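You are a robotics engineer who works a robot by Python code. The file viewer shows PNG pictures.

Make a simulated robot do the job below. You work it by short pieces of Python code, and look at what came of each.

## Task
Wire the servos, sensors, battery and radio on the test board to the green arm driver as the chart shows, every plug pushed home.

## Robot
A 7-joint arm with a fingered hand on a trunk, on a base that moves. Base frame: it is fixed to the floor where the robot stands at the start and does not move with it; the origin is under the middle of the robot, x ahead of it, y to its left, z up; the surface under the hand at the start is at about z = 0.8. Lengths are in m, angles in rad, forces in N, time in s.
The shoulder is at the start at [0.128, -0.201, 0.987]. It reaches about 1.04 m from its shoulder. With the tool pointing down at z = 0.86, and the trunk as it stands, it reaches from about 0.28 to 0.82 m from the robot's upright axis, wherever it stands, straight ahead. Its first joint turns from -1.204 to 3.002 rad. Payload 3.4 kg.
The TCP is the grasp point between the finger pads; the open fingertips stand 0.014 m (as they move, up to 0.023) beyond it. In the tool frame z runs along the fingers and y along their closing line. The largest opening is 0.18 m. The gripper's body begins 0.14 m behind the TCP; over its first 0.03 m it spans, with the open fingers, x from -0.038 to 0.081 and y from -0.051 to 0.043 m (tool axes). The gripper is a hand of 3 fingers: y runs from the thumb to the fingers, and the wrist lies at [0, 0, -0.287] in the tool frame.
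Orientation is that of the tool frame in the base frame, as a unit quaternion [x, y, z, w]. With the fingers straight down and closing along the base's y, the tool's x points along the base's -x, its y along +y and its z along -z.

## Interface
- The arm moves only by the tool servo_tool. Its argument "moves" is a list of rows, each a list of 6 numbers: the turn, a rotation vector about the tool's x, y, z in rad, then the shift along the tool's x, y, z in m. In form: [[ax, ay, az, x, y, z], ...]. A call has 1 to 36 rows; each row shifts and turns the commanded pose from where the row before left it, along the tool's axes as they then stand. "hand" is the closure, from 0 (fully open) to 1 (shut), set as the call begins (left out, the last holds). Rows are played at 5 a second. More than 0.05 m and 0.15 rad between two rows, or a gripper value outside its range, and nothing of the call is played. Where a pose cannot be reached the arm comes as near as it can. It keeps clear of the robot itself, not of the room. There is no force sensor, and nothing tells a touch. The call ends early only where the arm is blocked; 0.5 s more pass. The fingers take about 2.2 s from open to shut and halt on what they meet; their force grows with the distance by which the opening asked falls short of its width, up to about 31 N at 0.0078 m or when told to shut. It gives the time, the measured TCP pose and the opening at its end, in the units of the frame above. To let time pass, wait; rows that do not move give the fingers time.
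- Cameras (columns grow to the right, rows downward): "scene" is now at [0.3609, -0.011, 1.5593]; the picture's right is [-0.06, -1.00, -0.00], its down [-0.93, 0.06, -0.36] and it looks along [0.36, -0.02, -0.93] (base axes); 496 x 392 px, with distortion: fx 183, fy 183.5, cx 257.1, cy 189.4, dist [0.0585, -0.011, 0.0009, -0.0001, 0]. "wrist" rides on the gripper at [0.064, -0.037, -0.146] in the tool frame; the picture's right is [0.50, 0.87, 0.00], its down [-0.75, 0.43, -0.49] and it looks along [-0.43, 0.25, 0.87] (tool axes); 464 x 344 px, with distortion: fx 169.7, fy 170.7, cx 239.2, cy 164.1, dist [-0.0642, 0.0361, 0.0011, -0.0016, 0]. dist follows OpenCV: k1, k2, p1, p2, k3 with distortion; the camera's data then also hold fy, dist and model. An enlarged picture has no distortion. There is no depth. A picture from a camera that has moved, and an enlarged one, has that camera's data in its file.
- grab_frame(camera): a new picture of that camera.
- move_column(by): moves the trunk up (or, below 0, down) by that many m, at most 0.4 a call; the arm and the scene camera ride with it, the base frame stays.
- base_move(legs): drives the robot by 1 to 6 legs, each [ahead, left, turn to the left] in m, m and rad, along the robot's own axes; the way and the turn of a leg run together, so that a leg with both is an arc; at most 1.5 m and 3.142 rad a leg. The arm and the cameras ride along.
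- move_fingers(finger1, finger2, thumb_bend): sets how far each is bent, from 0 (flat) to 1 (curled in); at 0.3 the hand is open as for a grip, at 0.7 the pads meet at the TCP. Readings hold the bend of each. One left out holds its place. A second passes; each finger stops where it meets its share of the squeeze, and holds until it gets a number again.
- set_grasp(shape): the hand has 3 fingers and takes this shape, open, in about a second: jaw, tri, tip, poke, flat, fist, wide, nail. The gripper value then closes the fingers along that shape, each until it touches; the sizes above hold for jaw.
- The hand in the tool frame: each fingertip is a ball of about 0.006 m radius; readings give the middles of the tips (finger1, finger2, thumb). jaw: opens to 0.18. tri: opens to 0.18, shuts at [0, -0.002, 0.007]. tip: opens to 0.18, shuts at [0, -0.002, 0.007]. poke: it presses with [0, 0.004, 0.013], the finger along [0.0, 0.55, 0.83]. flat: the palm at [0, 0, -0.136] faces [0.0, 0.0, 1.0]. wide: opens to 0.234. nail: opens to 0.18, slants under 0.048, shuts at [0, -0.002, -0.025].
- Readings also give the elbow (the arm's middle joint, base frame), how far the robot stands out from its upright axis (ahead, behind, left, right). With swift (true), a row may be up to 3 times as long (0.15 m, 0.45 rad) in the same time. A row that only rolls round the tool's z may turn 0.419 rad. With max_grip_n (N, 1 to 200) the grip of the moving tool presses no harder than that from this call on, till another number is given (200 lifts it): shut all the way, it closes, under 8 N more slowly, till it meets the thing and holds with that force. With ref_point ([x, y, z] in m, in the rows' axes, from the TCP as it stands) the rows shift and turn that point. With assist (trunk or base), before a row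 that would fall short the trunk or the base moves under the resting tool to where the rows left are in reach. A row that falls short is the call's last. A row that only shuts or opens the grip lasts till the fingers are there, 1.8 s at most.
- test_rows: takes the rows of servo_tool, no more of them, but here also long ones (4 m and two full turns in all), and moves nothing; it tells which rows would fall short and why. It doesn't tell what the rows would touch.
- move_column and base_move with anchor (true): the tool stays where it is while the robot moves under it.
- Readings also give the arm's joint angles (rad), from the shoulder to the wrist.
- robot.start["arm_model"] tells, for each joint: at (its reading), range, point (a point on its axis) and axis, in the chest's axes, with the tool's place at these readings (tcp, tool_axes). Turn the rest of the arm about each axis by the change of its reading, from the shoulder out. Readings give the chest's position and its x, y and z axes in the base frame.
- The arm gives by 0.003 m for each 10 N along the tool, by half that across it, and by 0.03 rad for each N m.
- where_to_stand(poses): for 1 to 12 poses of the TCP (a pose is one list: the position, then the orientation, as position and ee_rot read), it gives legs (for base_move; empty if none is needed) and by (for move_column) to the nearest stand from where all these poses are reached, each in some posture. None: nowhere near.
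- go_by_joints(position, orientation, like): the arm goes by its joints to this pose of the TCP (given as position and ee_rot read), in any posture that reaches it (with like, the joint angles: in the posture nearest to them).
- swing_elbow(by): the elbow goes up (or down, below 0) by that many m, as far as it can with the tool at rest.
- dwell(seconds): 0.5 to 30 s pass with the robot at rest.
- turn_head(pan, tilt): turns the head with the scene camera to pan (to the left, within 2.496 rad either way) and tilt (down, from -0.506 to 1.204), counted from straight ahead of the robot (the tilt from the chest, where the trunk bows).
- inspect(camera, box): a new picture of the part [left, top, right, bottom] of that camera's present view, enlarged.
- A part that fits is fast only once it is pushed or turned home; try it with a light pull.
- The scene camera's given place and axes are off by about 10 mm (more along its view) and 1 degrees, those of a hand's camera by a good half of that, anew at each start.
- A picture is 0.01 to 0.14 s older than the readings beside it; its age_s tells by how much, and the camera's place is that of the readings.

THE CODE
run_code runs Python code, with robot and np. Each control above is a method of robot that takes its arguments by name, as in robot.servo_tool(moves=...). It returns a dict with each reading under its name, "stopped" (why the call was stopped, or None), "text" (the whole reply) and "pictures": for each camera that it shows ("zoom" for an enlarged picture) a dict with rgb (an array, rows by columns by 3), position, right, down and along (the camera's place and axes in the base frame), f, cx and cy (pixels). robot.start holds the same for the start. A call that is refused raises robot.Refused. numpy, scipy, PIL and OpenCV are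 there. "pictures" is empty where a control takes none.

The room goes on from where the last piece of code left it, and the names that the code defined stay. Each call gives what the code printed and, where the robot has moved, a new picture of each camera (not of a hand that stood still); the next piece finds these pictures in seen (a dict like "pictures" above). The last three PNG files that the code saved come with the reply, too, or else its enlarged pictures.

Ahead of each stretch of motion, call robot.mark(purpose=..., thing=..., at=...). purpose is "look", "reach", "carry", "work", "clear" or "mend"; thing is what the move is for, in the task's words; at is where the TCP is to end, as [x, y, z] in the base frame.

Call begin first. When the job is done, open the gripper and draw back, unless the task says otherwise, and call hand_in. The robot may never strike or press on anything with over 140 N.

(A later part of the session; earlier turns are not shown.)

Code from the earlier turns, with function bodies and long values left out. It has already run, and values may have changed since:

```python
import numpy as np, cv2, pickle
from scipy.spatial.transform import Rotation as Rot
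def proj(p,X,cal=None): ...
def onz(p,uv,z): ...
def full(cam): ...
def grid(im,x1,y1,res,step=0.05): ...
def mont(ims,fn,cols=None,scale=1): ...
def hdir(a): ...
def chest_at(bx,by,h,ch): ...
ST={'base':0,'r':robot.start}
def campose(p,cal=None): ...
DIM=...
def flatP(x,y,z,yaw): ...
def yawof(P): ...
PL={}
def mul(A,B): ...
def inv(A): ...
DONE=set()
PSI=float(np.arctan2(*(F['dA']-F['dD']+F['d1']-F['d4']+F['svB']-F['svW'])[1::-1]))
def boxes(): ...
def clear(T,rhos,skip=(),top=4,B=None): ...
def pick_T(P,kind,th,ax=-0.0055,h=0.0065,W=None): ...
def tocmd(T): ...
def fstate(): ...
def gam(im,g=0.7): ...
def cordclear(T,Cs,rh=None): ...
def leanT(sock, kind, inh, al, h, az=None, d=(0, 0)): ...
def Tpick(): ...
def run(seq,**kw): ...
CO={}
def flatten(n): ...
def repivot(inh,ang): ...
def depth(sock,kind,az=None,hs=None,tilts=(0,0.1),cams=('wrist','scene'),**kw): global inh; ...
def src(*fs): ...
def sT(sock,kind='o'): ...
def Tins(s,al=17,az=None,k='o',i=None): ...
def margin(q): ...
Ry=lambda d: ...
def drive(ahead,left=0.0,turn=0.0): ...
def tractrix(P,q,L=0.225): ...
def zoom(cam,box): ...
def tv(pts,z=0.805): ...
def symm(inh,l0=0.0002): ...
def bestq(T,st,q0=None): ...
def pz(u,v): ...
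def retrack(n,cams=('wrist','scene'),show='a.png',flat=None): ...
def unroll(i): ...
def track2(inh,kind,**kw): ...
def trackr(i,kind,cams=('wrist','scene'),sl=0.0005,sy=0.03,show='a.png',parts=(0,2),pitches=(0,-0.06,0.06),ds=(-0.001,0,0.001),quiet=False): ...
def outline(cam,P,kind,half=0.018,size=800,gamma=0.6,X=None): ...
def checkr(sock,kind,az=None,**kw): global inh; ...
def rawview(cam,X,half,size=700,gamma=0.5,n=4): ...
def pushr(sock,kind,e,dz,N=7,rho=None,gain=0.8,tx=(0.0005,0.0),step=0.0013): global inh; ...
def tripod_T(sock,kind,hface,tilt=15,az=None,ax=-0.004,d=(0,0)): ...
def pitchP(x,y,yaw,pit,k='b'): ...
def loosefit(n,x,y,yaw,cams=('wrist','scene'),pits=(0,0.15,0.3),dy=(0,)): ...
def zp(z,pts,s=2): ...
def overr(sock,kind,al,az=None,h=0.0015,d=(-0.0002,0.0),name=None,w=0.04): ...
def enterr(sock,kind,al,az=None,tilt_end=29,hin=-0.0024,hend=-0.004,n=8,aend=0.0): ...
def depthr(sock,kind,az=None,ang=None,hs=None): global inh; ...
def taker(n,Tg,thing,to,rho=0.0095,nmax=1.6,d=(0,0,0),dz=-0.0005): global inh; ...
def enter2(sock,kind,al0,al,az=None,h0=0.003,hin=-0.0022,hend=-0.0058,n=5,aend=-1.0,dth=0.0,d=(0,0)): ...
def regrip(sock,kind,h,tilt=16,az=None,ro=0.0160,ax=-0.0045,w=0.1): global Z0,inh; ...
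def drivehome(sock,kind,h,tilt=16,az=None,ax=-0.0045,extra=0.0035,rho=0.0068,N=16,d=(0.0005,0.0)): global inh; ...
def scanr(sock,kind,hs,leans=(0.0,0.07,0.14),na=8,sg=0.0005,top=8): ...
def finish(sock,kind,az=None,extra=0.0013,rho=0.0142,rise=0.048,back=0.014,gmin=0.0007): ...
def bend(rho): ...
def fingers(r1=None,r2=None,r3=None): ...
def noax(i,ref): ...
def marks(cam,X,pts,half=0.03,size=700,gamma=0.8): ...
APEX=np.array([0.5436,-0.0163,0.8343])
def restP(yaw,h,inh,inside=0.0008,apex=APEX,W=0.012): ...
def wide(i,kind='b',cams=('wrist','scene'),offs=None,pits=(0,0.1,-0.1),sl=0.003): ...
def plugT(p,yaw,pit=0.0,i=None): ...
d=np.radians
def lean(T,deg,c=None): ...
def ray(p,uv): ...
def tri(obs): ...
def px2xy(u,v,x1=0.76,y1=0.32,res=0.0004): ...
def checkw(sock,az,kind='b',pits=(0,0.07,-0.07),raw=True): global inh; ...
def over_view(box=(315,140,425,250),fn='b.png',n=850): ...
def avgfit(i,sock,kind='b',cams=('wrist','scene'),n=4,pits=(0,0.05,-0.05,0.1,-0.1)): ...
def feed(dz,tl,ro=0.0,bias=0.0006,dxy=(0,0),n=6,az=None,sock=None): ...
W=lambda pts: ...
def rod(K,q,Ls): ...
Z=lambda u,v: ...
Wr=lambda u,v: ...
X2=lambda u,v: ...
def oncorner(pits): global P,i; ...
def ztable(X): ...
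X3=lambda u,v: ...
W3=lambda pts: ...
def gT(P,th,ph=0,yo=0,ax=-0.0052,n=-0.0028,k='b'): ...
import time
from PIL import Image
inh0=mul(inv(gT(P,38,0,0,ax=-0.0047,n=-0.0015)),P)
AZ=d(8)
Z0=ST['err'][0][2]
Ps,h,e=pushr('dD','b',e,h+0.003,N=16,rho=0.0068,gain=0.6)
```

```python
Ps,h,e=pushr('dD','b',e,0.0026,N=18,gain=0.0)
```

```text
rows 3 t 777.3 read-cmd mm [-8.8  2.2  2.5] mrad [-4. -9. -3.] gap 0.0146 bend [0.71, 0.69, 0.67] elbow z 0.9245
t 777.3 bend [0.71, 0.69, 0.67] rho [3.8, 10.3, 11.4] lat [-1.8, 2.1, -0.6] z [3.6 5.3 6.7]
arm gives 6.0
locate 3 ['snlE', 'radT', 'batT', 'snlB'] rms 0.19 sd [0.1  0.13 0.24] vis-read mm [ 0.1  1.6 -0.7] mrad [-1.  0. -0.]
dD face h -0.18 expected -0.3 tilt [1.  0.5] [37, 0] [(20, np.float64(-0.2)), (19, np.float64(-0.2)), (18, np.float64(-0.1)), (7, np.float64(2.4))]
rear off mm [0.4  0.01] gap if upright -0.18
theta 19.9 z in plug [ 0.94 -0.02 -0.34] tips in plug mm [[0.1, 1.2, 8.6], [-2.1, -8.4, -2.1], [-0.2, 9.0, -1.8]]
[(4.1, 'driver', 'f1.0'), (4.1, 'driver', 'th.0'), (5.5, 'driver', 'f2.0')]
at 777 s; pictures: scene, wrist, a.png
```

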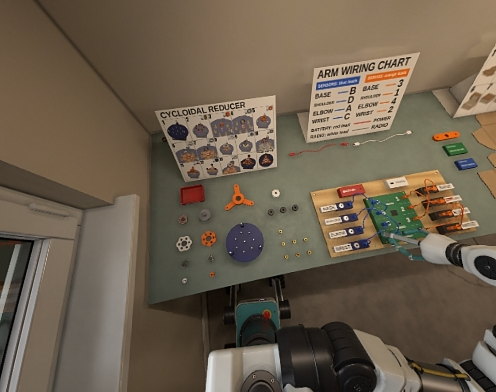

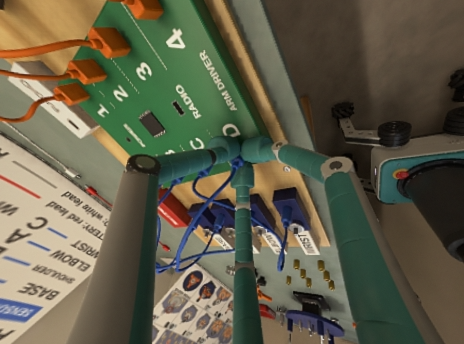

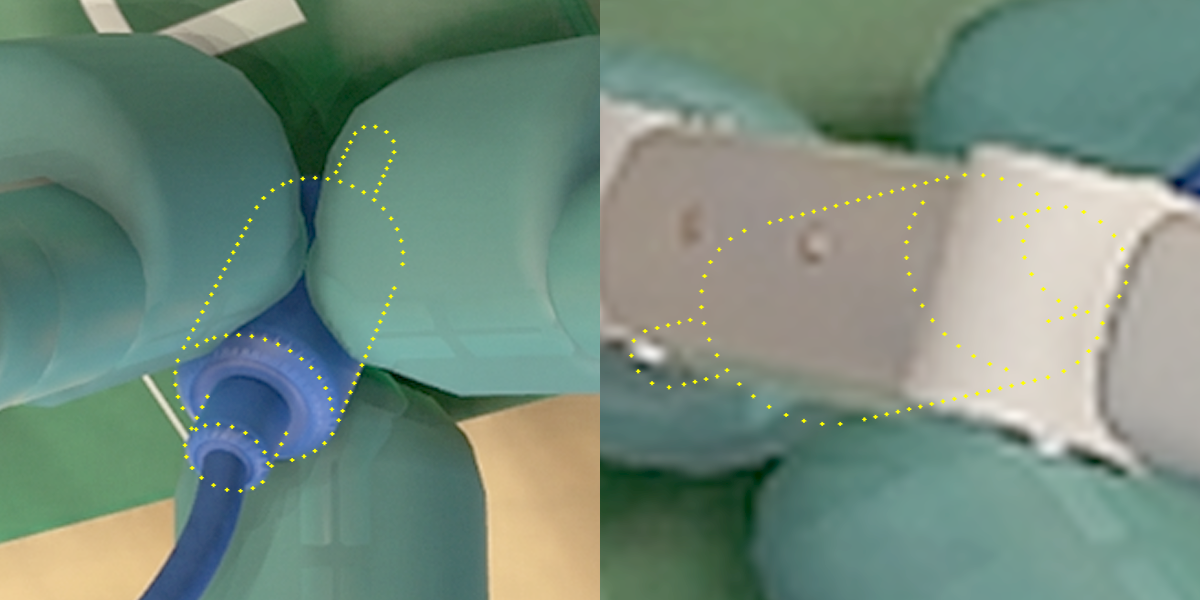

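```python
ok=finish('dD','b',az=AZ,back=0.016,rise=0.05); print(ok,ST['r']['joint angles']); over_view((305,160,405,260),'b.png',900)
```

```text
rows 1 t 778.1 read-cmd mm [-9.   2.2  3.5] mrad [-4. -9. -3.] gap 0.0146 bend [0.71, 0.69, 0.67] elbow z 0.925
extra give 1.0
rows 4 t 779.5 read-cmd mm [-8.3  3.6 -2.5] mrad [-5. -3. -8.] gap 0.0135 bend [0.7, 0.68, 0.67] elbow z 0.9287
t 779.5 bend [0.7, 0.68, 0.67] rho [6.8, 11.6, 12.5] lat [-0.4, 0.8, 0.2] z [4.8 5.7 6.9]
rows 7 t 781.9 read-cmd mm [-7.8  3.9 -1.2] mrad [-4. -3. -4.] gap 0.0157 bend [0.66, 0.66, 0.67] elbow z 0.945
locate 3 ['snlE', 'radT', 'batT', 'snlB'] rms 0.17 sd [0.15 0.19 0.33] vis-read mm [-0.8  0.2 -1.5] mrad [1. 2. 0.]
dD seated: face h mm -1.15 off [-0.01  0.01] tilt/yaw [-0.8  1.1 -1.5] [121] scores [(97, np.float64(-1.2)), (97, np.float64(-1.2)), (77, np.float64(-1.9))]
dD seated: face h mm -0.97 off [-0.05 -0.05] tilt/yaw [-0.8  1.   1.1] [121, 104] scores [(183, np.float64(-1.0)), (182, np.float64(-1.0)), (182, np.float64(-1.0))]
True [-0.7, 1.194, 1.784, 1.951, -1.436, 1.958, 0.953]
at 782 s; pictures: scene, wrist, a.png, b.png
```

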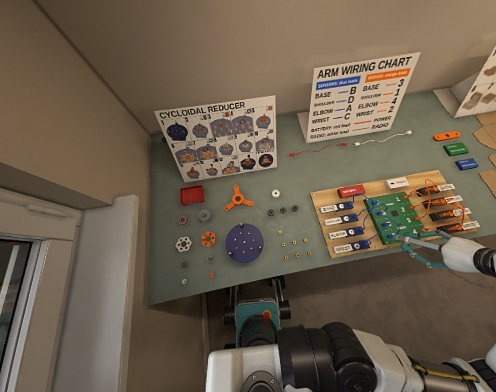

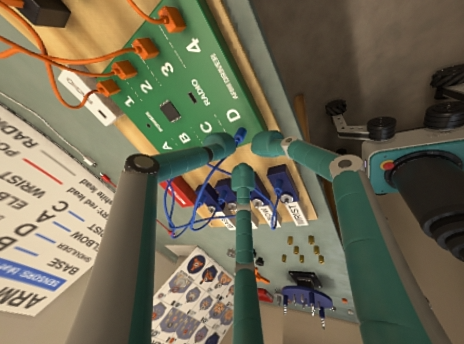

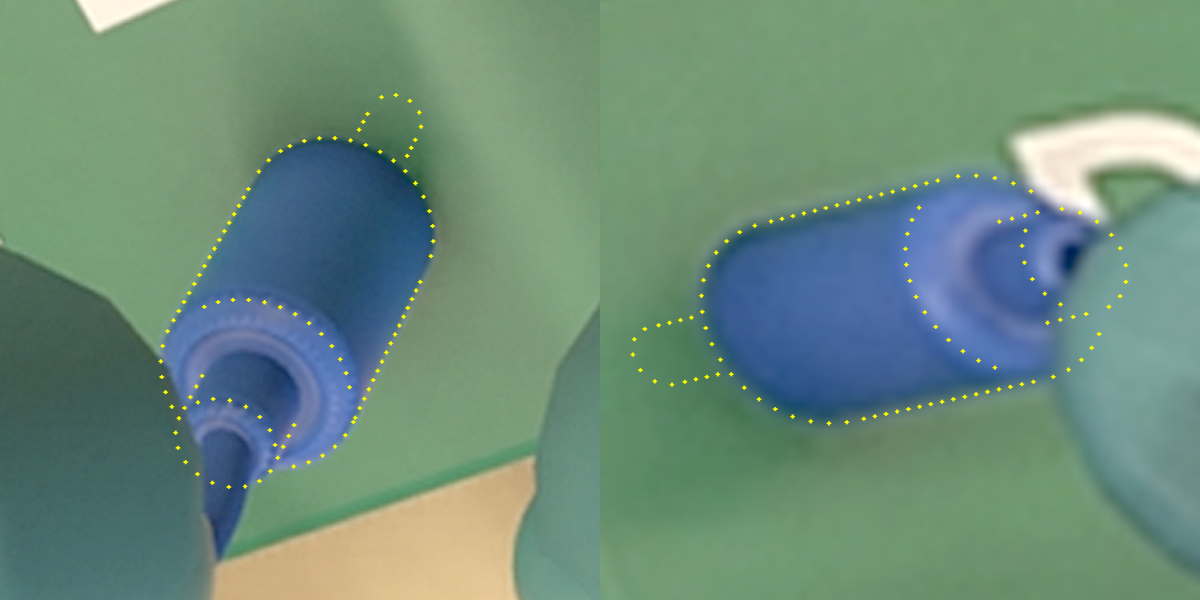

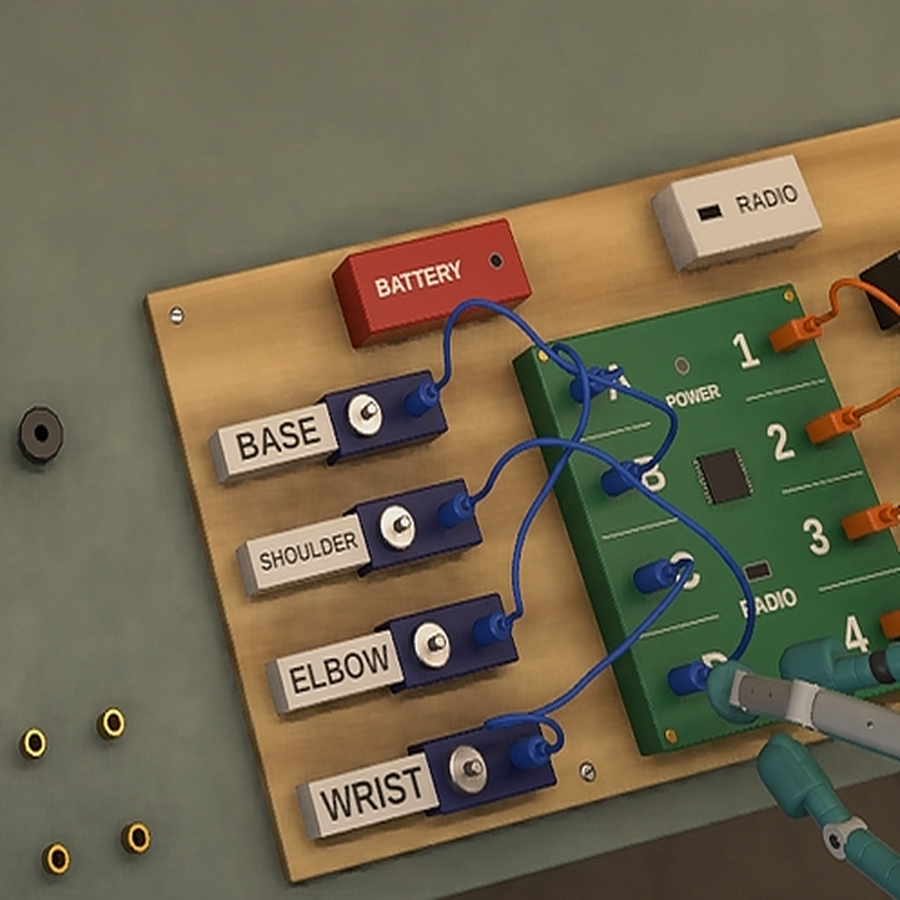

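```python
print(DONE)
for n,(c,R,h) in boxes().items():
    if not n.startswith(('in_','cab_','o','b1','b2','b3','b4')): print(n,c.round(4),np.degrees(np.arctan2(R[1,0],R[0,0])).round(1),R[:,2].round(2),h.round(4))
print({k:(PL[k][0].round(4),round(yawof(PL[k]),2)) for k in PL if k[0] in 'rw'}, APEX)
for n in ('r1R','r1L'):
    P=loosefit(n,PL[n][0][0],PL[n][0][1],yawof(PL[n]),cams=('scene',),pits=(0,0.06))
mont([outline('scene',PL[n],'r',0.024,600) for n in ('r1R','r1L')],'a.png')
mont([outline('scene',PL[n],'w',0.026,600,gamma=1.0) for n in ('w1L','w1R')],'b.png')
```

```text
{'svW', 'svB', 'dB', 'd2', 'snE', 'dC', 'snS', 'd3', 'dA', 'd4', 'svE', 'snW', 'dD', 'snB', 'd1', 'svS'}
driver [0.3866 0.0011 0.8171] 6.5 [0. 0. 1.] [0.092  0.084  0.0171]
board [0.4189 0.0048 0.805 ] 6.5 [0. 0. 1.] [0.1345 0.289  0.005 ]
servoB [ 0.4843 -0.1663  0.8211] 6.5 [0. 0. 1.] [0.016  0.034  0.0211]
svlabB [ 0.4902 -0.219   0.8226] 6.5 [0. 0. 1.] [0.012  0.048  0.0226]
sensorB [0.4441 0.187  0.8162] 6.5 [0. 0. 1.] [0.015  0.034  0.0162]
snlabB [0.4365 0.2535 0.8162] 6.5 [0. 0. 1.] [0.011  0.034  0.0162]
knobB [0.442  0.2049 0.8202] 6.5 [0. 0. 1.] [0.01   0.01   0.0202]
shaftB [0.442  0.2049 0.8287] 6.5 [0. 0. 1.] [0.003  0.003  0.0287]
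servoS [ 0.4326 -0.1722  0.8211] 6.5 [0. 0. 1.] [0.016  0.034  0.0211]
svlabS [ 0.4385 -0.2248  0.8226] 6.5 [0. 0. 1.] [0.012  0.048  0.0226]
sensorS [0.3923 0.1811 0.8162] 6.5 [0. 0. 1.] [0.015  0.034  0.0162]
snlabS [0.3847 0.2477 0.8162] 6.5 [0. 0. 1.] [0.011  0.034  0.0162]
knobS [0.3902 0.199  0.8202] 6.5 [0. 0. 1.] [0.01   0.01   0.0202]
shaftS [0.3902 0.199  0.8287] 6.5 [0. 0. 1.] [0.003  0.003  0.0287]
servoE [ 0.3808 -0.178   0.8211] 6.5 [0. 0. 1.] [0.016  0.034  0.0211]
svlabE [ 0.3868 -0.2307  0.8226] 6.5 [0. 0. 1.] [0.012  0.048  0.0226]
sensorE [0.3406 0.1753 0.8162] 6.5 [0. 0. 1.] [0.015  0.034  0.0162]
snlabE [0.333  0.2418 0.8162] 6.5 [0. 0. 1.] [0.011  0.034  0.0162]
knobE [0.3385 0.1931 0.8202] 6.5 [0. 0. 1.] [0.01   0.01   0.0202]
shaftE [0.3385 0.1931 0.8287] 6.5 [0. 0. 1.] [0.003  0.003  0.0287]
servoW [ 0.329  -0.1839  0.8211] 6.5 [0. 0. 1.] [0.016  0.034  0.0211]
svlabW [ 0.335  -0.2365  0.8226] 6.5 [0. 0. 1.] [0.012  0.048  0.0226]
sensorW [0.2888 0.1693 0.8162] 6.5 [0. 0. 1.] [0.015  0.034  0.0162]
snlabW [0.2813 0.2359 0.8162] 6.5 [0. 0. 1.] [0.011  0.034  0.0162]
knobW [0.2868 0.1872 0.8202] 6.5 [0. 0. 1.] [0.01   0.01   0.0202]
shaftW [0.2868 0.1872 0.8287] 6.5 [0. 0. 1.] [0.003  0.003  0.0287]
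battery [0.5057 0.1416 0.8192] 6.5 [0. 0. 1.] [0.02   0.052  0.0192]
radio [ 0.5285 -0.0583  0.8172] 6.5 [0. 0. 1.] [0.02   0.04   0.0172]
table [0.66 0.   0.78] 6.5 [0. 0. 1.] [0.4  1.5  0.02]
chart [0.8773 0.0809 0.9342] 6.5 [-0.88 -0.1   0.46] [0.16  0.215 0.01 ]
r1L [0.7176 0.3593 0.8061] 97.5 [ 0. -0.  1.] [0.0099 0.006  0.006 ]
r1R [0.7535 0.0945 0.8058] -82.4 [ 0. -0.  1.] [0.0099 0.006  0.006 ]
w1L [0.749  0.0443 0.805 ] 99.9 [-0.  0.  1.] [0.0099 0.008  0.005 ]
w1R [ 0.7924 -0.2182  0.805 ] -79.0 [ 0. -0.  1.] [0.0099 0.008  0.005 ]
{'r1L': (array([0.7176, 0.3593, 0.8061]), np.float64(1.7)), 'r1R': (array([0.7535, 0.0945, 0.8058]), np.float64(-1.44)), 'w1L': (array([0.749 , 0.0443, 0.805 ]), np.float64(1.74)), 'w1R': (array([ 0.7924, -0.2182,  0.805 ]), np.float64(-1.38))} [ 0.5436 -0.0163  0.8343]
r1R [0.7548 0.0965 0.8063] yaw -1.595 pitch -1.8 [165] [105, 103]
r1L [0.7169 0.3596 0.8065] yaw 1.798 pitch -0.0 [148] [98, 97]
at 782 s; pictures: a.png, b.png
```

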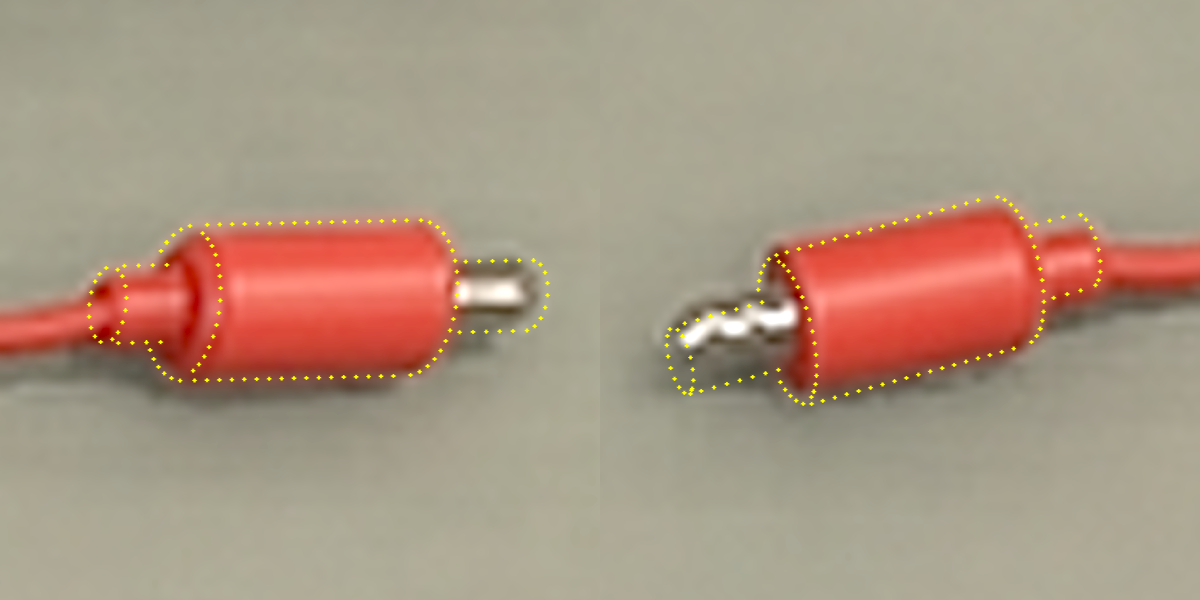

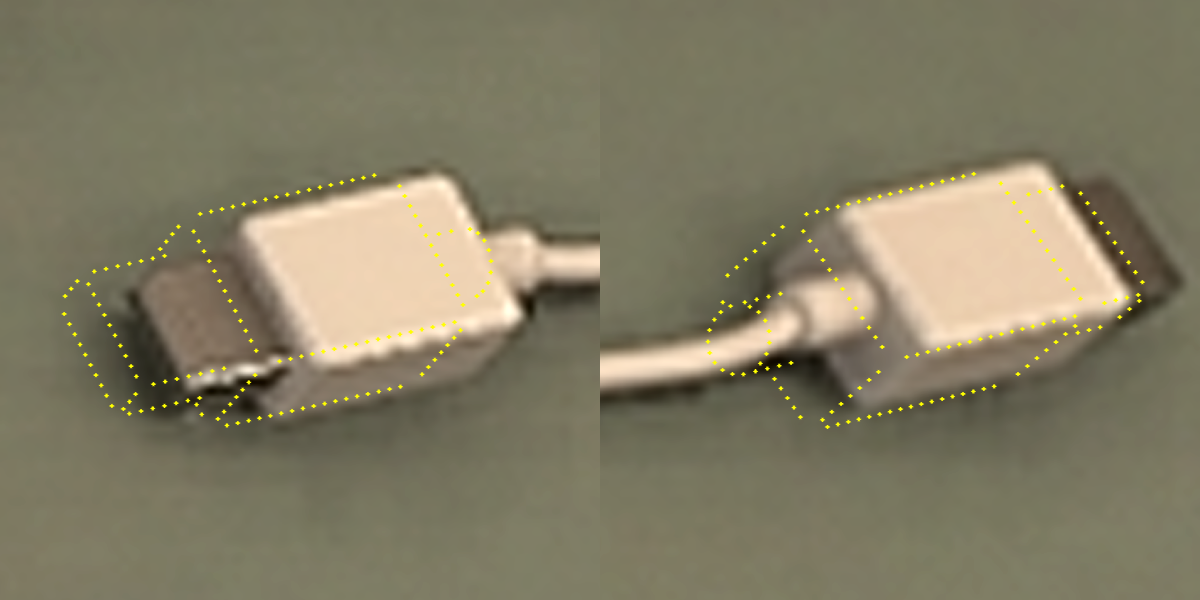

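```python
DIM['r'].update(L=0.020,W=0.012,ch=0.0012)
r=ST['r']; cur=tuple(r['robot x, y, heading']); ch=(np.array(r['chest position']),np.array(r['chest axes']).T); print(r['stands out'], r['chest position'])
inhR=inh0; Pw=flatP(0.749,0.040,1.74,'w') if False else (PL['w1L'][0]+[0,-0.004,0],PL['w1L'][1]); Tw=pick_T(Pw,'w',d(52),ax=-0.0058,h=0.0068); inhW=mul(inv(Tw),Pw)
Tr=pick_T(PL['r1R'],'r',d(60),ax=-0.004,h=0.006); inhF=mul(inv(Tr),PL['r1R'])
BA=boxes()['battery']; CORN={s:BA[0]+BA[1]@(BA[2]*[1,s,1]) for s in (1,-1)}; print(CORN)
Q={'r1R':Tr,'seatB':plugT(CORN[1]+[0,0,0.006],PSI-d(133),i=inhF),'bat53':leanT('bat','r',inhR,0,0,d(53)),'bat0':leanT('bat','r',inhR,0,0,d(0)),'w1L':Tw,'rad':leanT('rad','w',inhW,d(16),0),
 'r1L':gT(pitchP(0.65,0.28,0.9,0.3,'r'),43,k='r'),'dP':leanT('dP','r',inhR,0,0,d(6)),'w1R':plugT((0.70,-0.15,0.81),-0.6,0.2,i=inhW),'dR':leanT('dR','w',inhW,d(16),0),'dR2':tripod_T('dR','w',0,28)}
for st in [cur,(-0.06,0.38,0),(-0.01,0.38,0),(-0.01,0.25,0),(-0.04,0.2,0),(0.02,0.38,0)]:
    print(st,{k:(round(b[0],2),round(b[1][6],1)) for k,T in Q.items() for b in [bestq(T,st)]})
for k in ('r1R','seatB','bat53','bat0','w1L','rad','dP','dR'): print(k,clear(Q[k],[0.0165]*3,top=4),cordclear(Q[k],list(CO.values()),[0.012]*3))
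```

```text
[0.407, 0.266, 0.265, 0.663] [0.0176, 0.5691, 0.9987]
{1: array([0.5197, 0.1955, 0.8384]), -1: array([0.5314, 0.0922, 0.8384])}
(-0.0897, 0.5705, 0.004) {'r1R': (np.float64(-6.38), np.float64(-0.6)), 'seatB': (np.float64(0.09), np.float64(0.5)), 'bat53': (np.float64(0.58), np.float64(-0.0)), 'bat0': (np.float64(0.54), np.float64(1.3)), 'w1L': (np.float64(-7.27), np.float64(1.8)), 'rad': (np.float64(0.66), np.float64(0.7)), 'r1L': (np.float64(0.15), np.float64(-2.8)), 'dP': (np.float64(0.59), np.float64(0.8)), 'w1R': (np.float64(0.28), np.float64(-2.0)), 'dR': (np.float64(0.41), np.float64(0.7)), 'dR2': (np.float64(0.31), np.float64(0.8))}
(-0.06, 0.38, 0) {'r1R': (np.float64(-8.0), np.float64(-0.2)), 'seatB': (np.float64(-2.79), np.float64(0.9)), 'bat53': (np.float64(0.55), np.float64(0.5)), 'bat0': (np.float64(0.18), np.float64(2.0)), 'w1L': (np.float64(-4.34), np.float64(1.9)), 'rad': (np.float64(0.48), np.float64(1.3)), 'r1L': (np.float64(0.27), np.float64(-2.4)), 'dP': (np.float64(0.2), np.float64(1.4)), 'w1R': (np.float64(0.5), np.float64(-1.3)), 'dR': (np.float64(0.09), np.float64(1.3)), 'dR2': (np.float64(0.15), np.float64(1.4))}
(-0.01, 0.38, 0) {'r1R': (np.float64(-4.29), np.float64(-0.0)), 'seatB': (np.float64(-1.5), np.float64(1.0)), 'bat53': (np.float64(0.43), np.float64(0.5)), 'bat0': (np.float64(0.05), np.float64(2.0)), 'w1L': (np.float64(0.04), np.float64(2.1)), 'rad': (np.float64(0.36), np.float64(1.3)), 'r1L': (np.float64(0.34), np.float64(-2.2)), 'dP': (np.float64(0.11), np.float64(1.4)), 'w1R': (np.float64(0.59), np.float64(-1.3)), 'dR': (np.float64(0.0), np.float64(1.2)), 'dR2': (np.float64(0.08), np.float64(1.3))}
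(-0.01, 0.25, 0) {'r1R': (np.float64(-10.3), np.float64(0.2)), 'seatB': (np.float64(-7.14), np.float64(1.3)), 'bat53': (np.float64(0.25), np.float64(0.9)), 'bat0': (np.float64(0.03), np.float64(2.6)), 'w1L': (np.float64(0.12), np.float64(2.4)), 'rad': (np.float64(0.15), np.float64(1.8)), 'r1L': (np.float64(0.04), np.float64(-1.9)), 'dP': (np.float64(-2.4), np.float64(2.0)), 'w1R': (np.float64(0.48), np.float64(-1.0)), 'dR': (np.float64(-5.35), np.float64(1.9)), 'dR2': (np.float64(-3.56), np.float64(2.0))}
(-0.04, 0.2, 0) {'r1R': (np.float64(-14.58), np.float64(0.2)), 'seatB': (np.float64(-10.52), np.float64(1.2)), 'bat53': (np.float64(0.3), np.float64(1.1)), 'bat0': (np.float64(0.15), np.float64(2.7)), 'w1L': (np.float64(-1.51), np.float64(2.4)), 'rad': (np.float64(0.19), np.float64(2.0)), 'r1L': (np.float64(-2.13), np.float64(-1.9)), 'dP': (np.float64(-1.38), np.float64(2.3)), 'w1R': (np.float64(0.37), np.float64(-0.9)), 'dR': (np.float64(-5.69), np.float64(2.2)), 'dR2': (np.float64(-3.3), np.float64(2.2))}
(0.02, 0.38, 0) {'r1R': (np.float64(-2.62), np.float64(0.0)), 'seatB': (np.float64(-0.98), np.float64(1.1)), 'bat53': (np.float64(0.36), np.float64(0.6)), 'bat0': (np.float64(-0.47), np.float64(2.0)), 'w1L': (np.float64(0.2), np.float64(2.2)), 'rad': (np.float64(0.3), np.float64(1.3)), 'r1L': (np.float64(0.39), np.float64(-2.2)), 'dP': (np.float64(0.06), np.float64(1.3)), 'w1R': (np.float64(0.62), np.float64(-1.3)), 'dR': (np.float64(-0.06), np.float64(1.1)), 'dR2': (np.float64(0.04), np.float64(1.3))}
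r1R [(-0.9, 'chart', 'th.30'), (-0.3, 'table', 'f2.0'), (2.5, 'r1R', 'f2.0'), (20.4, 'w1L', 'f1.0')] (np.float64(124.3), 'f2.30', np.float64(159.75))
seatB [(8.8, 'battery', 'f2.0'), (27.6, 'board', 'f2.0'), (37.6, 'table', 'f2.0'), (43.7, 'b2R', 'th.50')] (np.float64(-1.0), 'th.49', np.float64(152.75))
bat53 [(3.1, 'battery', 'f1.47'), (14.5, 'driver', 'f1.50'), (18.3, 'in_dA', 'f1.16'), (19.7, 'cab_dA', 'f1.18')] (np.float64(15.8), 'f2.30', np.float64(205.25))
bat0 [(3.7, 'battery', 'f1.0'), (11.6, 'driver', 'f1.48'), (19.9, 'in_dA', 'f1.14'), (22.9, 'cab_dA', 'f1.17')] (np.float64(-0.9), 'f1.38', np.float64(118.0))
w1L [(-0.2, 'w1L', 'f2.0'), (0.7, 'table', 'f2.0'), (9.9, 'chart', 'f2.30'), (28.6, 'r1R', 'f1.0')] (np.float64(183.4), 'cam', np.float64(40.25))
rad [(3.4, 'cab_d1', 'f1.21'), (4.2, 'radio', 'f1.0'), (5.2, 'in_d1', 'f1.16'), (6.7, 'cab_d2', 'f1.30')] (np.float64(0.9), 'cam', np.float64(174.75))
dP [(1.4, 'driver', 'f1.47'), (23.9, 'cab_d1', 'th.50'), (23.9, 'cab_dA', 'f2.50'), (25.7, 'board', 'f1.47')] (np.float64(19.0), 'th.30', np.float64(53.0))
dR [(2.4, 'driver', 'f1.47'), (24.2, 'cab_d3', 'th.50'), (24.2, 'cab_dC', 'f2.50'), (26.7, 'board', 'f1.47')] (np.float64(30.9), 'f2.50', np.float64(225.5))
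at 782 s; pictures: none, as the robot has not moved
```

```python
PL.pop('b2R',None)
Tr=pick_T(PL['r1L'],'r',d(60),ax=-0.004,h=0.006); inhF=mul(inv(Tr),PL['r1L'])
cn={'fr':BA[0]+BA[1]@(BA[2]*[1,-1,1]),'nr':BA[0]+BA[1]@(BA[2]*[-1,-1,1])}
Q={'r1L':Tr,'fr141':plugT(cn['fr']+[0,0,0.006]+hdir(d(141))*0.005,d(141),i=inhF),'fr141b':plugT(cn['fr']+[0,0,0.006]+hdir(d(141))*0.005,d(141),-d(15),i=inhF),'nr51':plugT(cn['nr']+[0,0,0.006]+hdir(d(51))*0.005,d(51),i=inhF),'nr51b':plugT(cn['nr']+[0,0,0.006]+hdir(d(51))*0.005,d(51),-d(15),i=inhF)}
for a in (30,53,75,90): Q['bat%d'%a]=leanT('bat','r',inhR,0,0,d(a)); Q['tri%d'%a]=tripod_T('bat','r',0,16,d(a))
for st in [cur,(-0.06,0.5,0),(-0.06,0.38,0),(-0.01,0.38,0)]:
    print(st,{k:(round(float(b[0]),2),round(float(b[1][6]),1)) for k,T in Q.items() for b in [bestq(T,st)]})
for k in Q: print(k,clear(Q[k],[0.0165 if k=='r1L' else 0.0105]*3,top=3,skip=('r1L',)),cordclear(Q[k],list(CO.values()),[0.012]*3))
```

```text
(-0.0897, 0.5705, 0.004) {'r1L': (-3.92, 2.3), 'fr141': (-0.0, 1.3), 'fr141b': (-9.15, 0.8), 'nr51': (-0.81, -3.0), 'nr51b': (-0.8, 3.0), 'bat30': (0.66, 0.5), 'tri30': (0.45, 0.6), 'bat53': (0.58, -0.0), 'tri53': (0.41, 0.2), 'bat75': (0.4, -0.5), 'tri75': (0.35, -0.3), 'bat90': (0.25, -0.8), 'tri90': (0.29, -0.5)}
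(-0.06, 0.5, 0) {'r1L': (-1.88, 2.5), 'fr141': (0.11, 1.7), 'fr141b': (-1.21, 1.3), 'nr51': (0.15, -2.9), 'nr51b': (-0.0, -3.0), 'bat30': (0.58, 0.7), 'tri30': (0.46, 0.9), 'bat53': (0.63, 0.2), 'tri53': (0.44, 0.4), 'bat75': (0.48, -0.3), 'tri75': (0.39, -0.0), 'bat90': (0.36, -0.6), 'tri90': (0.34, -0.3)}
(-0.06, 0.38, 0) {'r1L': (-5.81, 2.7), 'fr141': (0.26, 1.9), 'fr141b': (0.08, 1.8), 'nr51': (0.46, -2.5), 'nr51b': (0.28, -2.7), 'bat30': (0.35, 1.1), 'tri30': (0.57, 1.2), 'bat53': (0.55, 0.5), 'tri53': (0.59, 0.7), 'bat75': (0.62, -0.0), 'tri75': (0.54, 0.2), 'bat90': (0.54, -0.3), 'tri90': (0.49, -0.1)}
(-0.01, 0.38, 0) {'r1L': (-2.58, 2.7), 'fr141': (0.29, 2.0), 'fr141b': (0.15, 1.9), 'nr51': (0.42, -2.5), 'nr51b': (0.32, -2.7), 'bat30': (0.23, 1.1), 'tri30': (0.44, 1.2), 'bat53': (0.43, 0.5), 'tri53': (0.51, 0.7), 'bat75': (0.62, 0.0), 'tri75': (0.49, 0.3), 'bat90': (0.55, -0.3), 'tri90': (0.46, 0.0)}
r1L [(-0.1, 'table', 'f2.0'), (18.2, 'chart', 'f2.30'), (155.1, 'board', 'th.30')] (np.float64(135.6), 'th.30', np.float64(159.75))
fr141 [(2.4, 'battery', 'th.0'), (29.3, 'board', 'f2.0'), (39.3, 'table', 'f2.0')] (np.float64(62.3), 'f1.50', np.float64(200.0))
fr141b [(1.9, 'battery', 'th.0'), (27.9, 'board', 'th.47'), (37.9, 'table', 'f2.47')] (np.float64(69.3), 'f1.47', np.float64(199.5))
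nr51 [(-0.2, 'cab_dA', 'th.19'), (2.4, 'battery', 'th.0'), (7.5, 'driver', 'th.47')] (np.float64(-1.3), 'th.19', np.float64(195.25))
nr51b [(-4.9, 'cab_dA', 'th.18'), (-3.6, 'cab_dB', 'th.30'), (0.2, 'in_dA', 'th.13')] (np.float64(-6.3), 'th.18', np.float64(193.75))
bat30 [(-7.9, 'cab_dA', 'f1.21'), (5.1, 'battery', 'f1.47'), (9.9, 'in_dA', 'f1.17')] (np.float64(-0.8), 'f1.21', np.float64(193.0))
tri30 [(5.3, 'battery', 'f1.0'), (12.1, 'cab_dA', 'f1.21'), (20.8, 'driver', 'f1.47')] (np.float64(20.8), 'f1.20', np.float64(193.5))
bat53 [(4.9, 'battery', 'f1.47'), (18.7, 'driver', 'f1.50'), (19.6, 'cab_dA', 'f1.19')] (np.float64(15.8), 'f2.30', np.float64(205.25))
tri53 [(5.3, 'battery', 'f1.0'), (24.5, 'cab_dA', 'f1.20'), (24.8, 'driver', 'f1.47')] (np.float64(15.5), 'f2.30', np.float64(107.5))
bat75 [(6.8, 'battery', 'f1.47'), (27.2, 'driver', 'f1.50'), (33.1, 'board', 'f1.47')] (np.float64(27.5), 'f2.18', np.float64(200.5))
tri75 [(5.3, 'battery', 'f1.0'), (30.7, 'driver', 'f1.47'), (33.7, 'board', 'f1.0')] (np.float64(17.1), 'f2.30', np.float64(204.75))
bat90 [(7.3, 'battery', 'f1.0'), (33.1, 'board', 'f1.47'), (34.1, 'driver', 'f1.47')] (np.float64(33.6), 'f2.50', np.float64(199.25))
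tri90 [(5.3, 'battery', 'f1.0'), (32.8, 'driver', 'f2.47'), (33.7, 'board', 'f1.0')] (np.float64(19.5), 'f2.30', np.float64(204.75))
at 782 s; pictures: none, as the robot has not moved
```

```python
Q={'r1L':Tr,'fr':plugT(cn['fr']+[0,0,0.006]+hdir(d(135))*0.005,d(135),-d(15),i=inhF),'bat':leanT('bat','r',inhR,0,0,d(65)),'w1L':Tw,'rad':leanT('rad','w',inhW,d(16),0),
 'r1R':gT(pitchP(0.715,0.10,0.0,0.3,'r'),43,k='r'),'dP':tripod_T('dP','r',0,16,d(6)),'w1R':plugT((0.70,-0.15,0.81),-0.6,0.2,i=inhW),'dR':tripod_T('dR','w',0,28)}
t0=time.time()
for st in [(-0.01,0.571,0),(0.0,0.5,0),(-0.09,0.571,0.4),(-0.06,0.5,0.4),(-0.06,0.38,0.4),(-0.02,0.45,0.2),(-0.04,0.30,0.4),(-0.04,0.15,0.5),(0.03,0.38,0)]:
    print(st,{k:round(float(b[0]),2) for k,T in Q.items() for b in [bestq(T,st)]},round(time.time()-t0))
def wts(T):
    C=tocmd(T); return [float(x) for x in np.r_[C[0],Rot.from_matrix(C[1]).as_quat()]]
print(robot.where_to_stand(poses=[wts(Tr)])['text']); print(robot.where_to_stand(poses=[wts(Tr),wts(Q['fr']),wts(Q['bat']),wts(Tw),wts(Q['rad'])])['text'])
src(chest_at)
```

```text
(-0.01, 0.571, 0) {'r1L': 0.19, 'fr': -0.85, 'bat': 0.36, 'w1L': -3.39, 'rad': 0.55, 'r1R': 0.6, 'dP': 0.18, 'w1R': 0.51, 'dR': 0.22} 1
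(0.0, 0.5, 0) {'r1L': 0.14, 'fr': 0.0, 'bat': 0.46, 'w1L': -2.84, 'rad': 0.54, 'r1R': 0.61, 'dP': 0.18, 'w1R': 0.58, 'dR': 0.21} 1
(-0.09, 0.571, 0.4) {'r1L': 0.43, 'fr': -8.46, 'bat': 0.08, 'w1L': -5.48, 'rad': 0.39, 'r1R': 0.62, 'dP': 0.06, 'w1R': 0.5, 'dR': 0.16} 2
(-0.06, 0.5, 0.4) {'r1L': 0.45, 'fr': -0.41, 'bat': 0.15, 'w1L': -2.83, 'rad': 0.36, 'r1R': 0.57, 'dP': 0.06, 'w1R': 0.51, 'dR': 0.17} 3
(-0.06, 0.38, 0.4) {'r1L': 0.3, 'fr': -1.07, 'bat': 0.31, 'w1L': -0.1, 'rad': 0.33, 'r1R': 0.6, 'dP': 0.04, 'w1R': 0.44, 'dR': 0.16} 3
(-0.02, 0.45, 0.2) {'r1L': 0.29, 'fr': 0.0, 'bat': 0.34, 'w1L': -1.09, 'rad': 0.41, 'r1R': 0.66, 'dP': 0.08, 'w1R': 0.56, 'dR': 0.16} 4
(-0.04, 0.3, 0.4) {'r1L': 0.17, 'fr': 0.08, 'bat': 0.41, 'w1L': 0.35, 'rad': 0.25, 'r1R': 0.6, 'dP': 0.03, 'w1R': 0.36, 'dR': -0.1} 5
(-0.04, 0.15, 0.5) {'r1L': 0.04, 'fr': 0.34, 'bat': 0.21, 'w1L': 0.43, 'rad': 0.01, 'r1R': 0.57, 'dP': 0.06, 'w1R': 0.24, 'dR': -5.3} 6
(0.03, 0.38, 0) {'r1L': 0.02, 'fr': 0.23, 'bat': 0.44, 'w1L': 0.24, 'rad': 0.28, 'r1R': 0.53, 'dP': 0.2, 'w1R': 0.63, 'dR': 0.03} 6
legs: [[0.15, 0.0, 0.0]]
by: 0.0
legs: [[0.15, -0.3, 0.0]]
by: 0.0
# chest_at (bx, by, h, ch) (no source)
at 782 s; pictures: scene, wrist
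```

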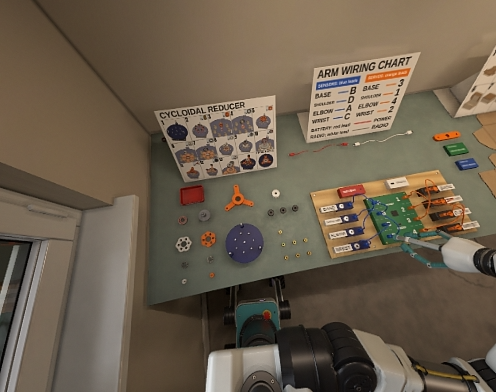

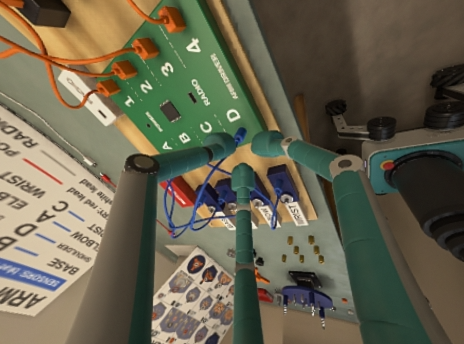

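```python
pS=full('scene'); pW=full('wrist')
r1=robot.inspect(camera='scene',box=[190,250,350,392]); Image.fromarray(gam(r1['pictures']['zoom']['rgb'])).resize((992,880),Image.LANCZOS).save('a.png')
r2=robot.inspect(camera='wrist',box=[284,70,464,300]); Image.fromarray(gam(r2['pictures']['zoom']['rgb'])).resize((720,920),Image.LANCZOS).save('b.png')
for uv in [(262,327),(262,335),(230,351),(330,322),(262,300),(230,290),(200,295),(280,275)]:
    print(uv,[np.round(onz(pS,uv,z),3).tolist() for z in (0.3,0.6,0.8,1.0)])
print(campose(pS)[1],campose(pW)[1])
```

```text
(262, 327) [[-0.073, 0.554, 0.3], [0.005, 0.556, 0.6], [0.058, 0.557, 0.8], [0.11, 0.559, 1.0]]
(262, 335) [[-0.108, 0.557, 0.3], [-0.021, 0.558, 0.6], [0.037, 0.559, 0.8], [0.095, 0.56, 1.0]]
(230, 351) [[-0.16, 0.733, 0.3], [-0.061, 0.692, 0.6], [0.005, 0.665, 0.8], [0.071, 0.638, 1.0]]
(330, 322) [[-0.077, 0.17, 0.3], [0.003, 0.264, 0.6], [0.056, 0.326, 0.8], [0.109, 0.388, 1.0]]
(262, 300) [[0.053, 0.543, 0.3], [0.101, 0.547, 0.6], [0.134, 0.551, 0.8], [0.166, 0.554, 1.0]]
(230, 290) [[0.118, 0.73, 0.3], [0.151, 0.69, 0.6], [0.173, 0.663, 0.8], [0.195, 0.637, 1.0]]
(200, 295) [[0.108, 0.906, 0.3], [0.144, 0.824, 0.6], [0.167, 0.77, 0.8], [0.191, 0.715, 1.0]]
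(280, 275) [[0.174, 0.42, 0.3], [0.194, 0.454, 0.6], [0.207, 0.477, 0.8], [0.22, 0.499, 1.0]]
[0.257  0.5624 1.56  ] [ 0.2281 -0.0232  1.0216]
at 782 s; pictures: a.png, b.png
```

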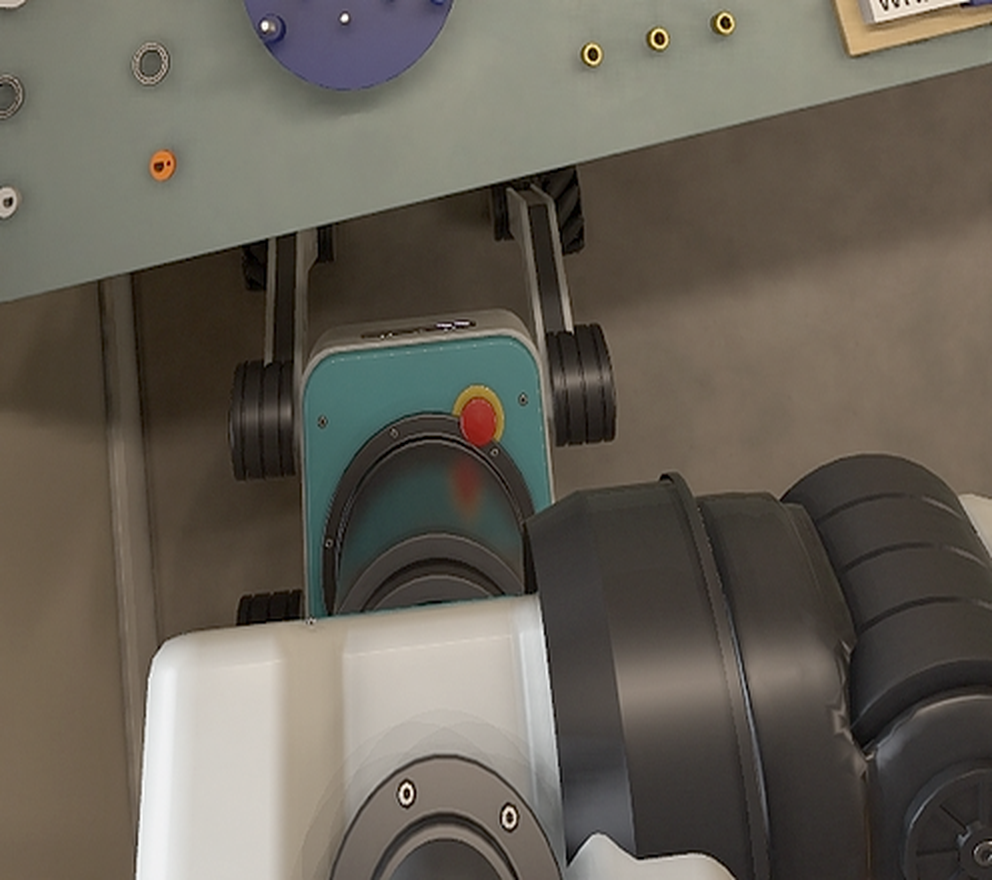

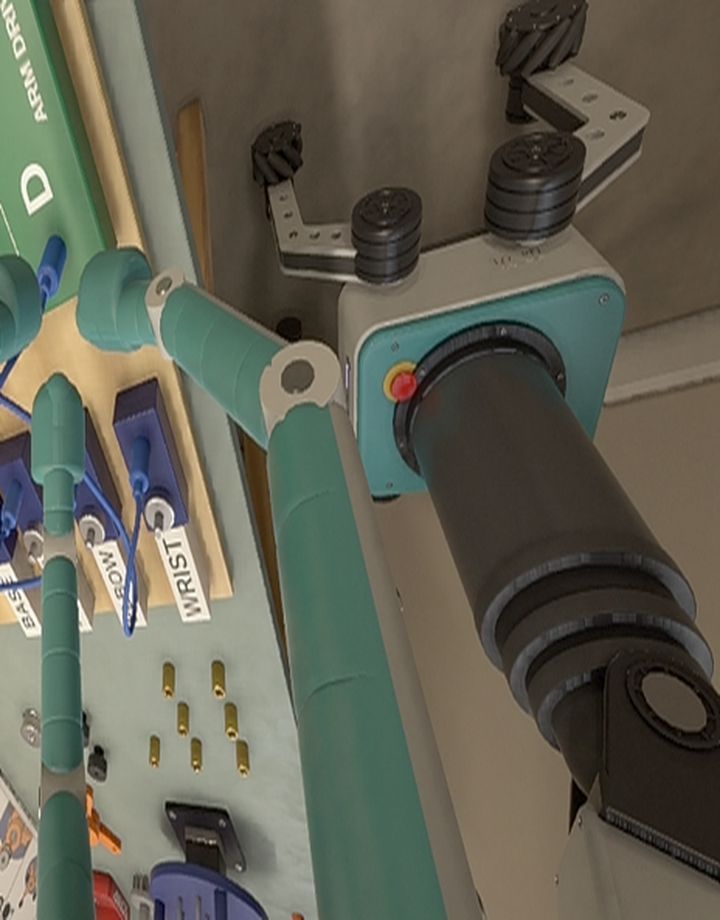

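```python
W_=lambda u,v:(284+u/4-0.4,70+v/4-0.4); S_=lambda u,v:(190+u/6.2-0.4,250+v/6.2-0.4)
print('leg foot',[np.round(onz(pW,W_(*uv),0.0),3).tolist() for uv in [(178,112),(187,101),(200,99),(205,110)]])
print('leg upper',[[np.round(onz(pW,W_(*uv),z),3).tolist() for z in (0.3,0.45,0.6)] for uv in [(210,270),(195,200)]])
print('wheel wrist',[np.round(onz(pW,W_(*uv),0.05),3).tolist() for uv in [(252,145),(275,122),(300,125),(302,160),(258,180),(277,150)]])
print('wheel scene',[np.round(onz(pS,S_(*uv),0.05),3).tolist() for uv in [(583,240),(578,175),(495,235),(490,200),(243,285),(333,255)]])
print('elbow of leg',np.round(tri([pW,pS],[W_(283,270),S_(540,200)]),3) if False else '')
print('hub scene',[np.round(onz(pS,S_(*uv),0.25),3).tolist() for uv in [(615,380),(230,420),(420,315),(320,335),(520,320)]])
print(ST['r']['robot x, y, heading'])
r2=robot.inspect(camera='wrist',box=[315,85,395,145]); Image.fromarray(gam(r2['pictures']['zoom']['rgb'])).resize((960,720),Image.LANCZOS).save('b.png')
```

```text
leg foot [[0.142, 0.344, 0.0], [0.129, 0.333, 0.0], [0.114, 0.335, 0.0], [0.109, 0.352, 0.0]]
leg upper [[[0.156, 0.418, 0.3], [0.171, 0.326, 0.45], [0.186, 0.234, 0.6]], [[0.162, 0.332, 0.3], [0.176, 0.258, 0.45], [0.19, 0.184, 0.6]]]
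wheel wrist [[0.066, 0.396, 0.05], [0.039, 0.374, 0.05], [0.012, 0.386, 0.05], [0.011, 0.434, 0.05], [0.062, 0.447, 0.05], [0.038, 0.412, 0.05]]
wheel scene [[0.071, 0.377, 0.05], [0.138, 0.374, 0.05], [0.084, 0.478, 0.05], [0.12, 0.481, 0.05], [0.058, 0.772, 0.05], [0.078, 0.668, 0.05]]
elbow of leg 
hub scene [[-0.022, 0.387, 0.25], [-0.024, 0.757, 0.25], [0.045, 0.571, 0.25], [0.036, 0.669, 0.25], [0.033, 0.473, 0.25]]
[-0.0897, 0.5705, 0.004]
at 782 s; pictures: b.png
```

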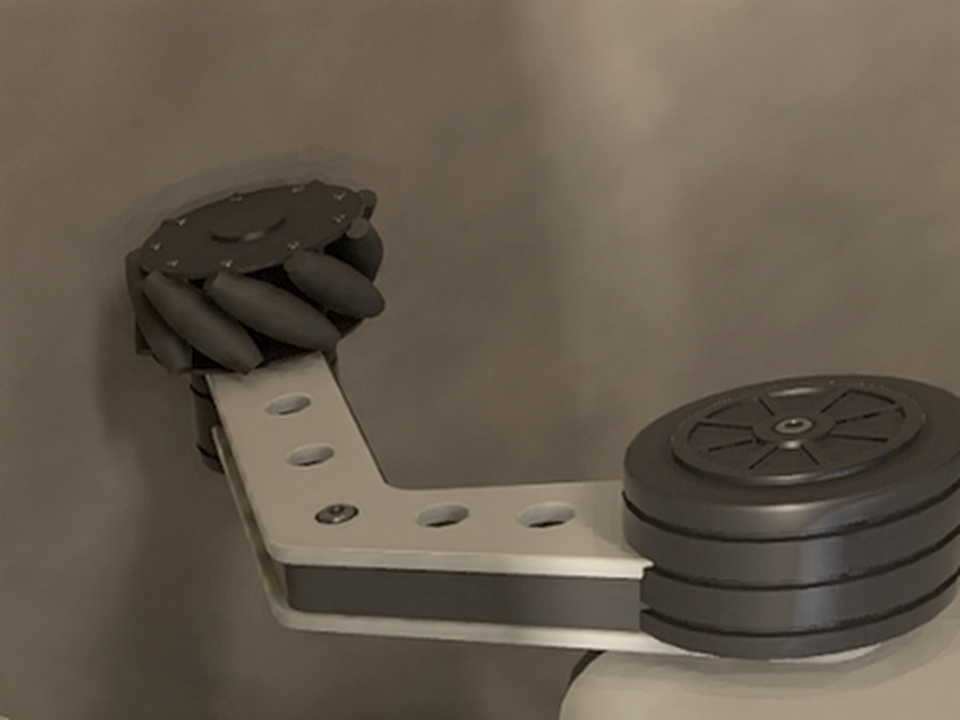

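```python
def floorview(p,z,x0=-0.1,x1=0.5,y0=0.1,y1=0.7,res=0.001):
    xs=np.arange(x1,x0,-res); ys=np.arange(y1,y0,-res); G=np.stack(np.meshgrid(xs,ys,indexing='ij'),-1).reshape(-1,2); uv=proj(p,np.c_[G,np.full(len(G),z)]).reshape(len(xs),len(ys),2).astype(np.float32)
    return np.array(grid(cv2.remap(gam(p['rgb']),uv[...,0],uv[...,1],cv2.INTER_CUBIC),x1,y1,res))
Image.fromarray(np.hstack([floorview(pW,0.0),floorview(pW,0.05)])).save('a.png')
Image.fromarray(np.hstack([floorview(pS,0.05),floorview(pS,0.2)])).save('b.png')
```

```text
at 782 s; pictures: a.png, b.png
```

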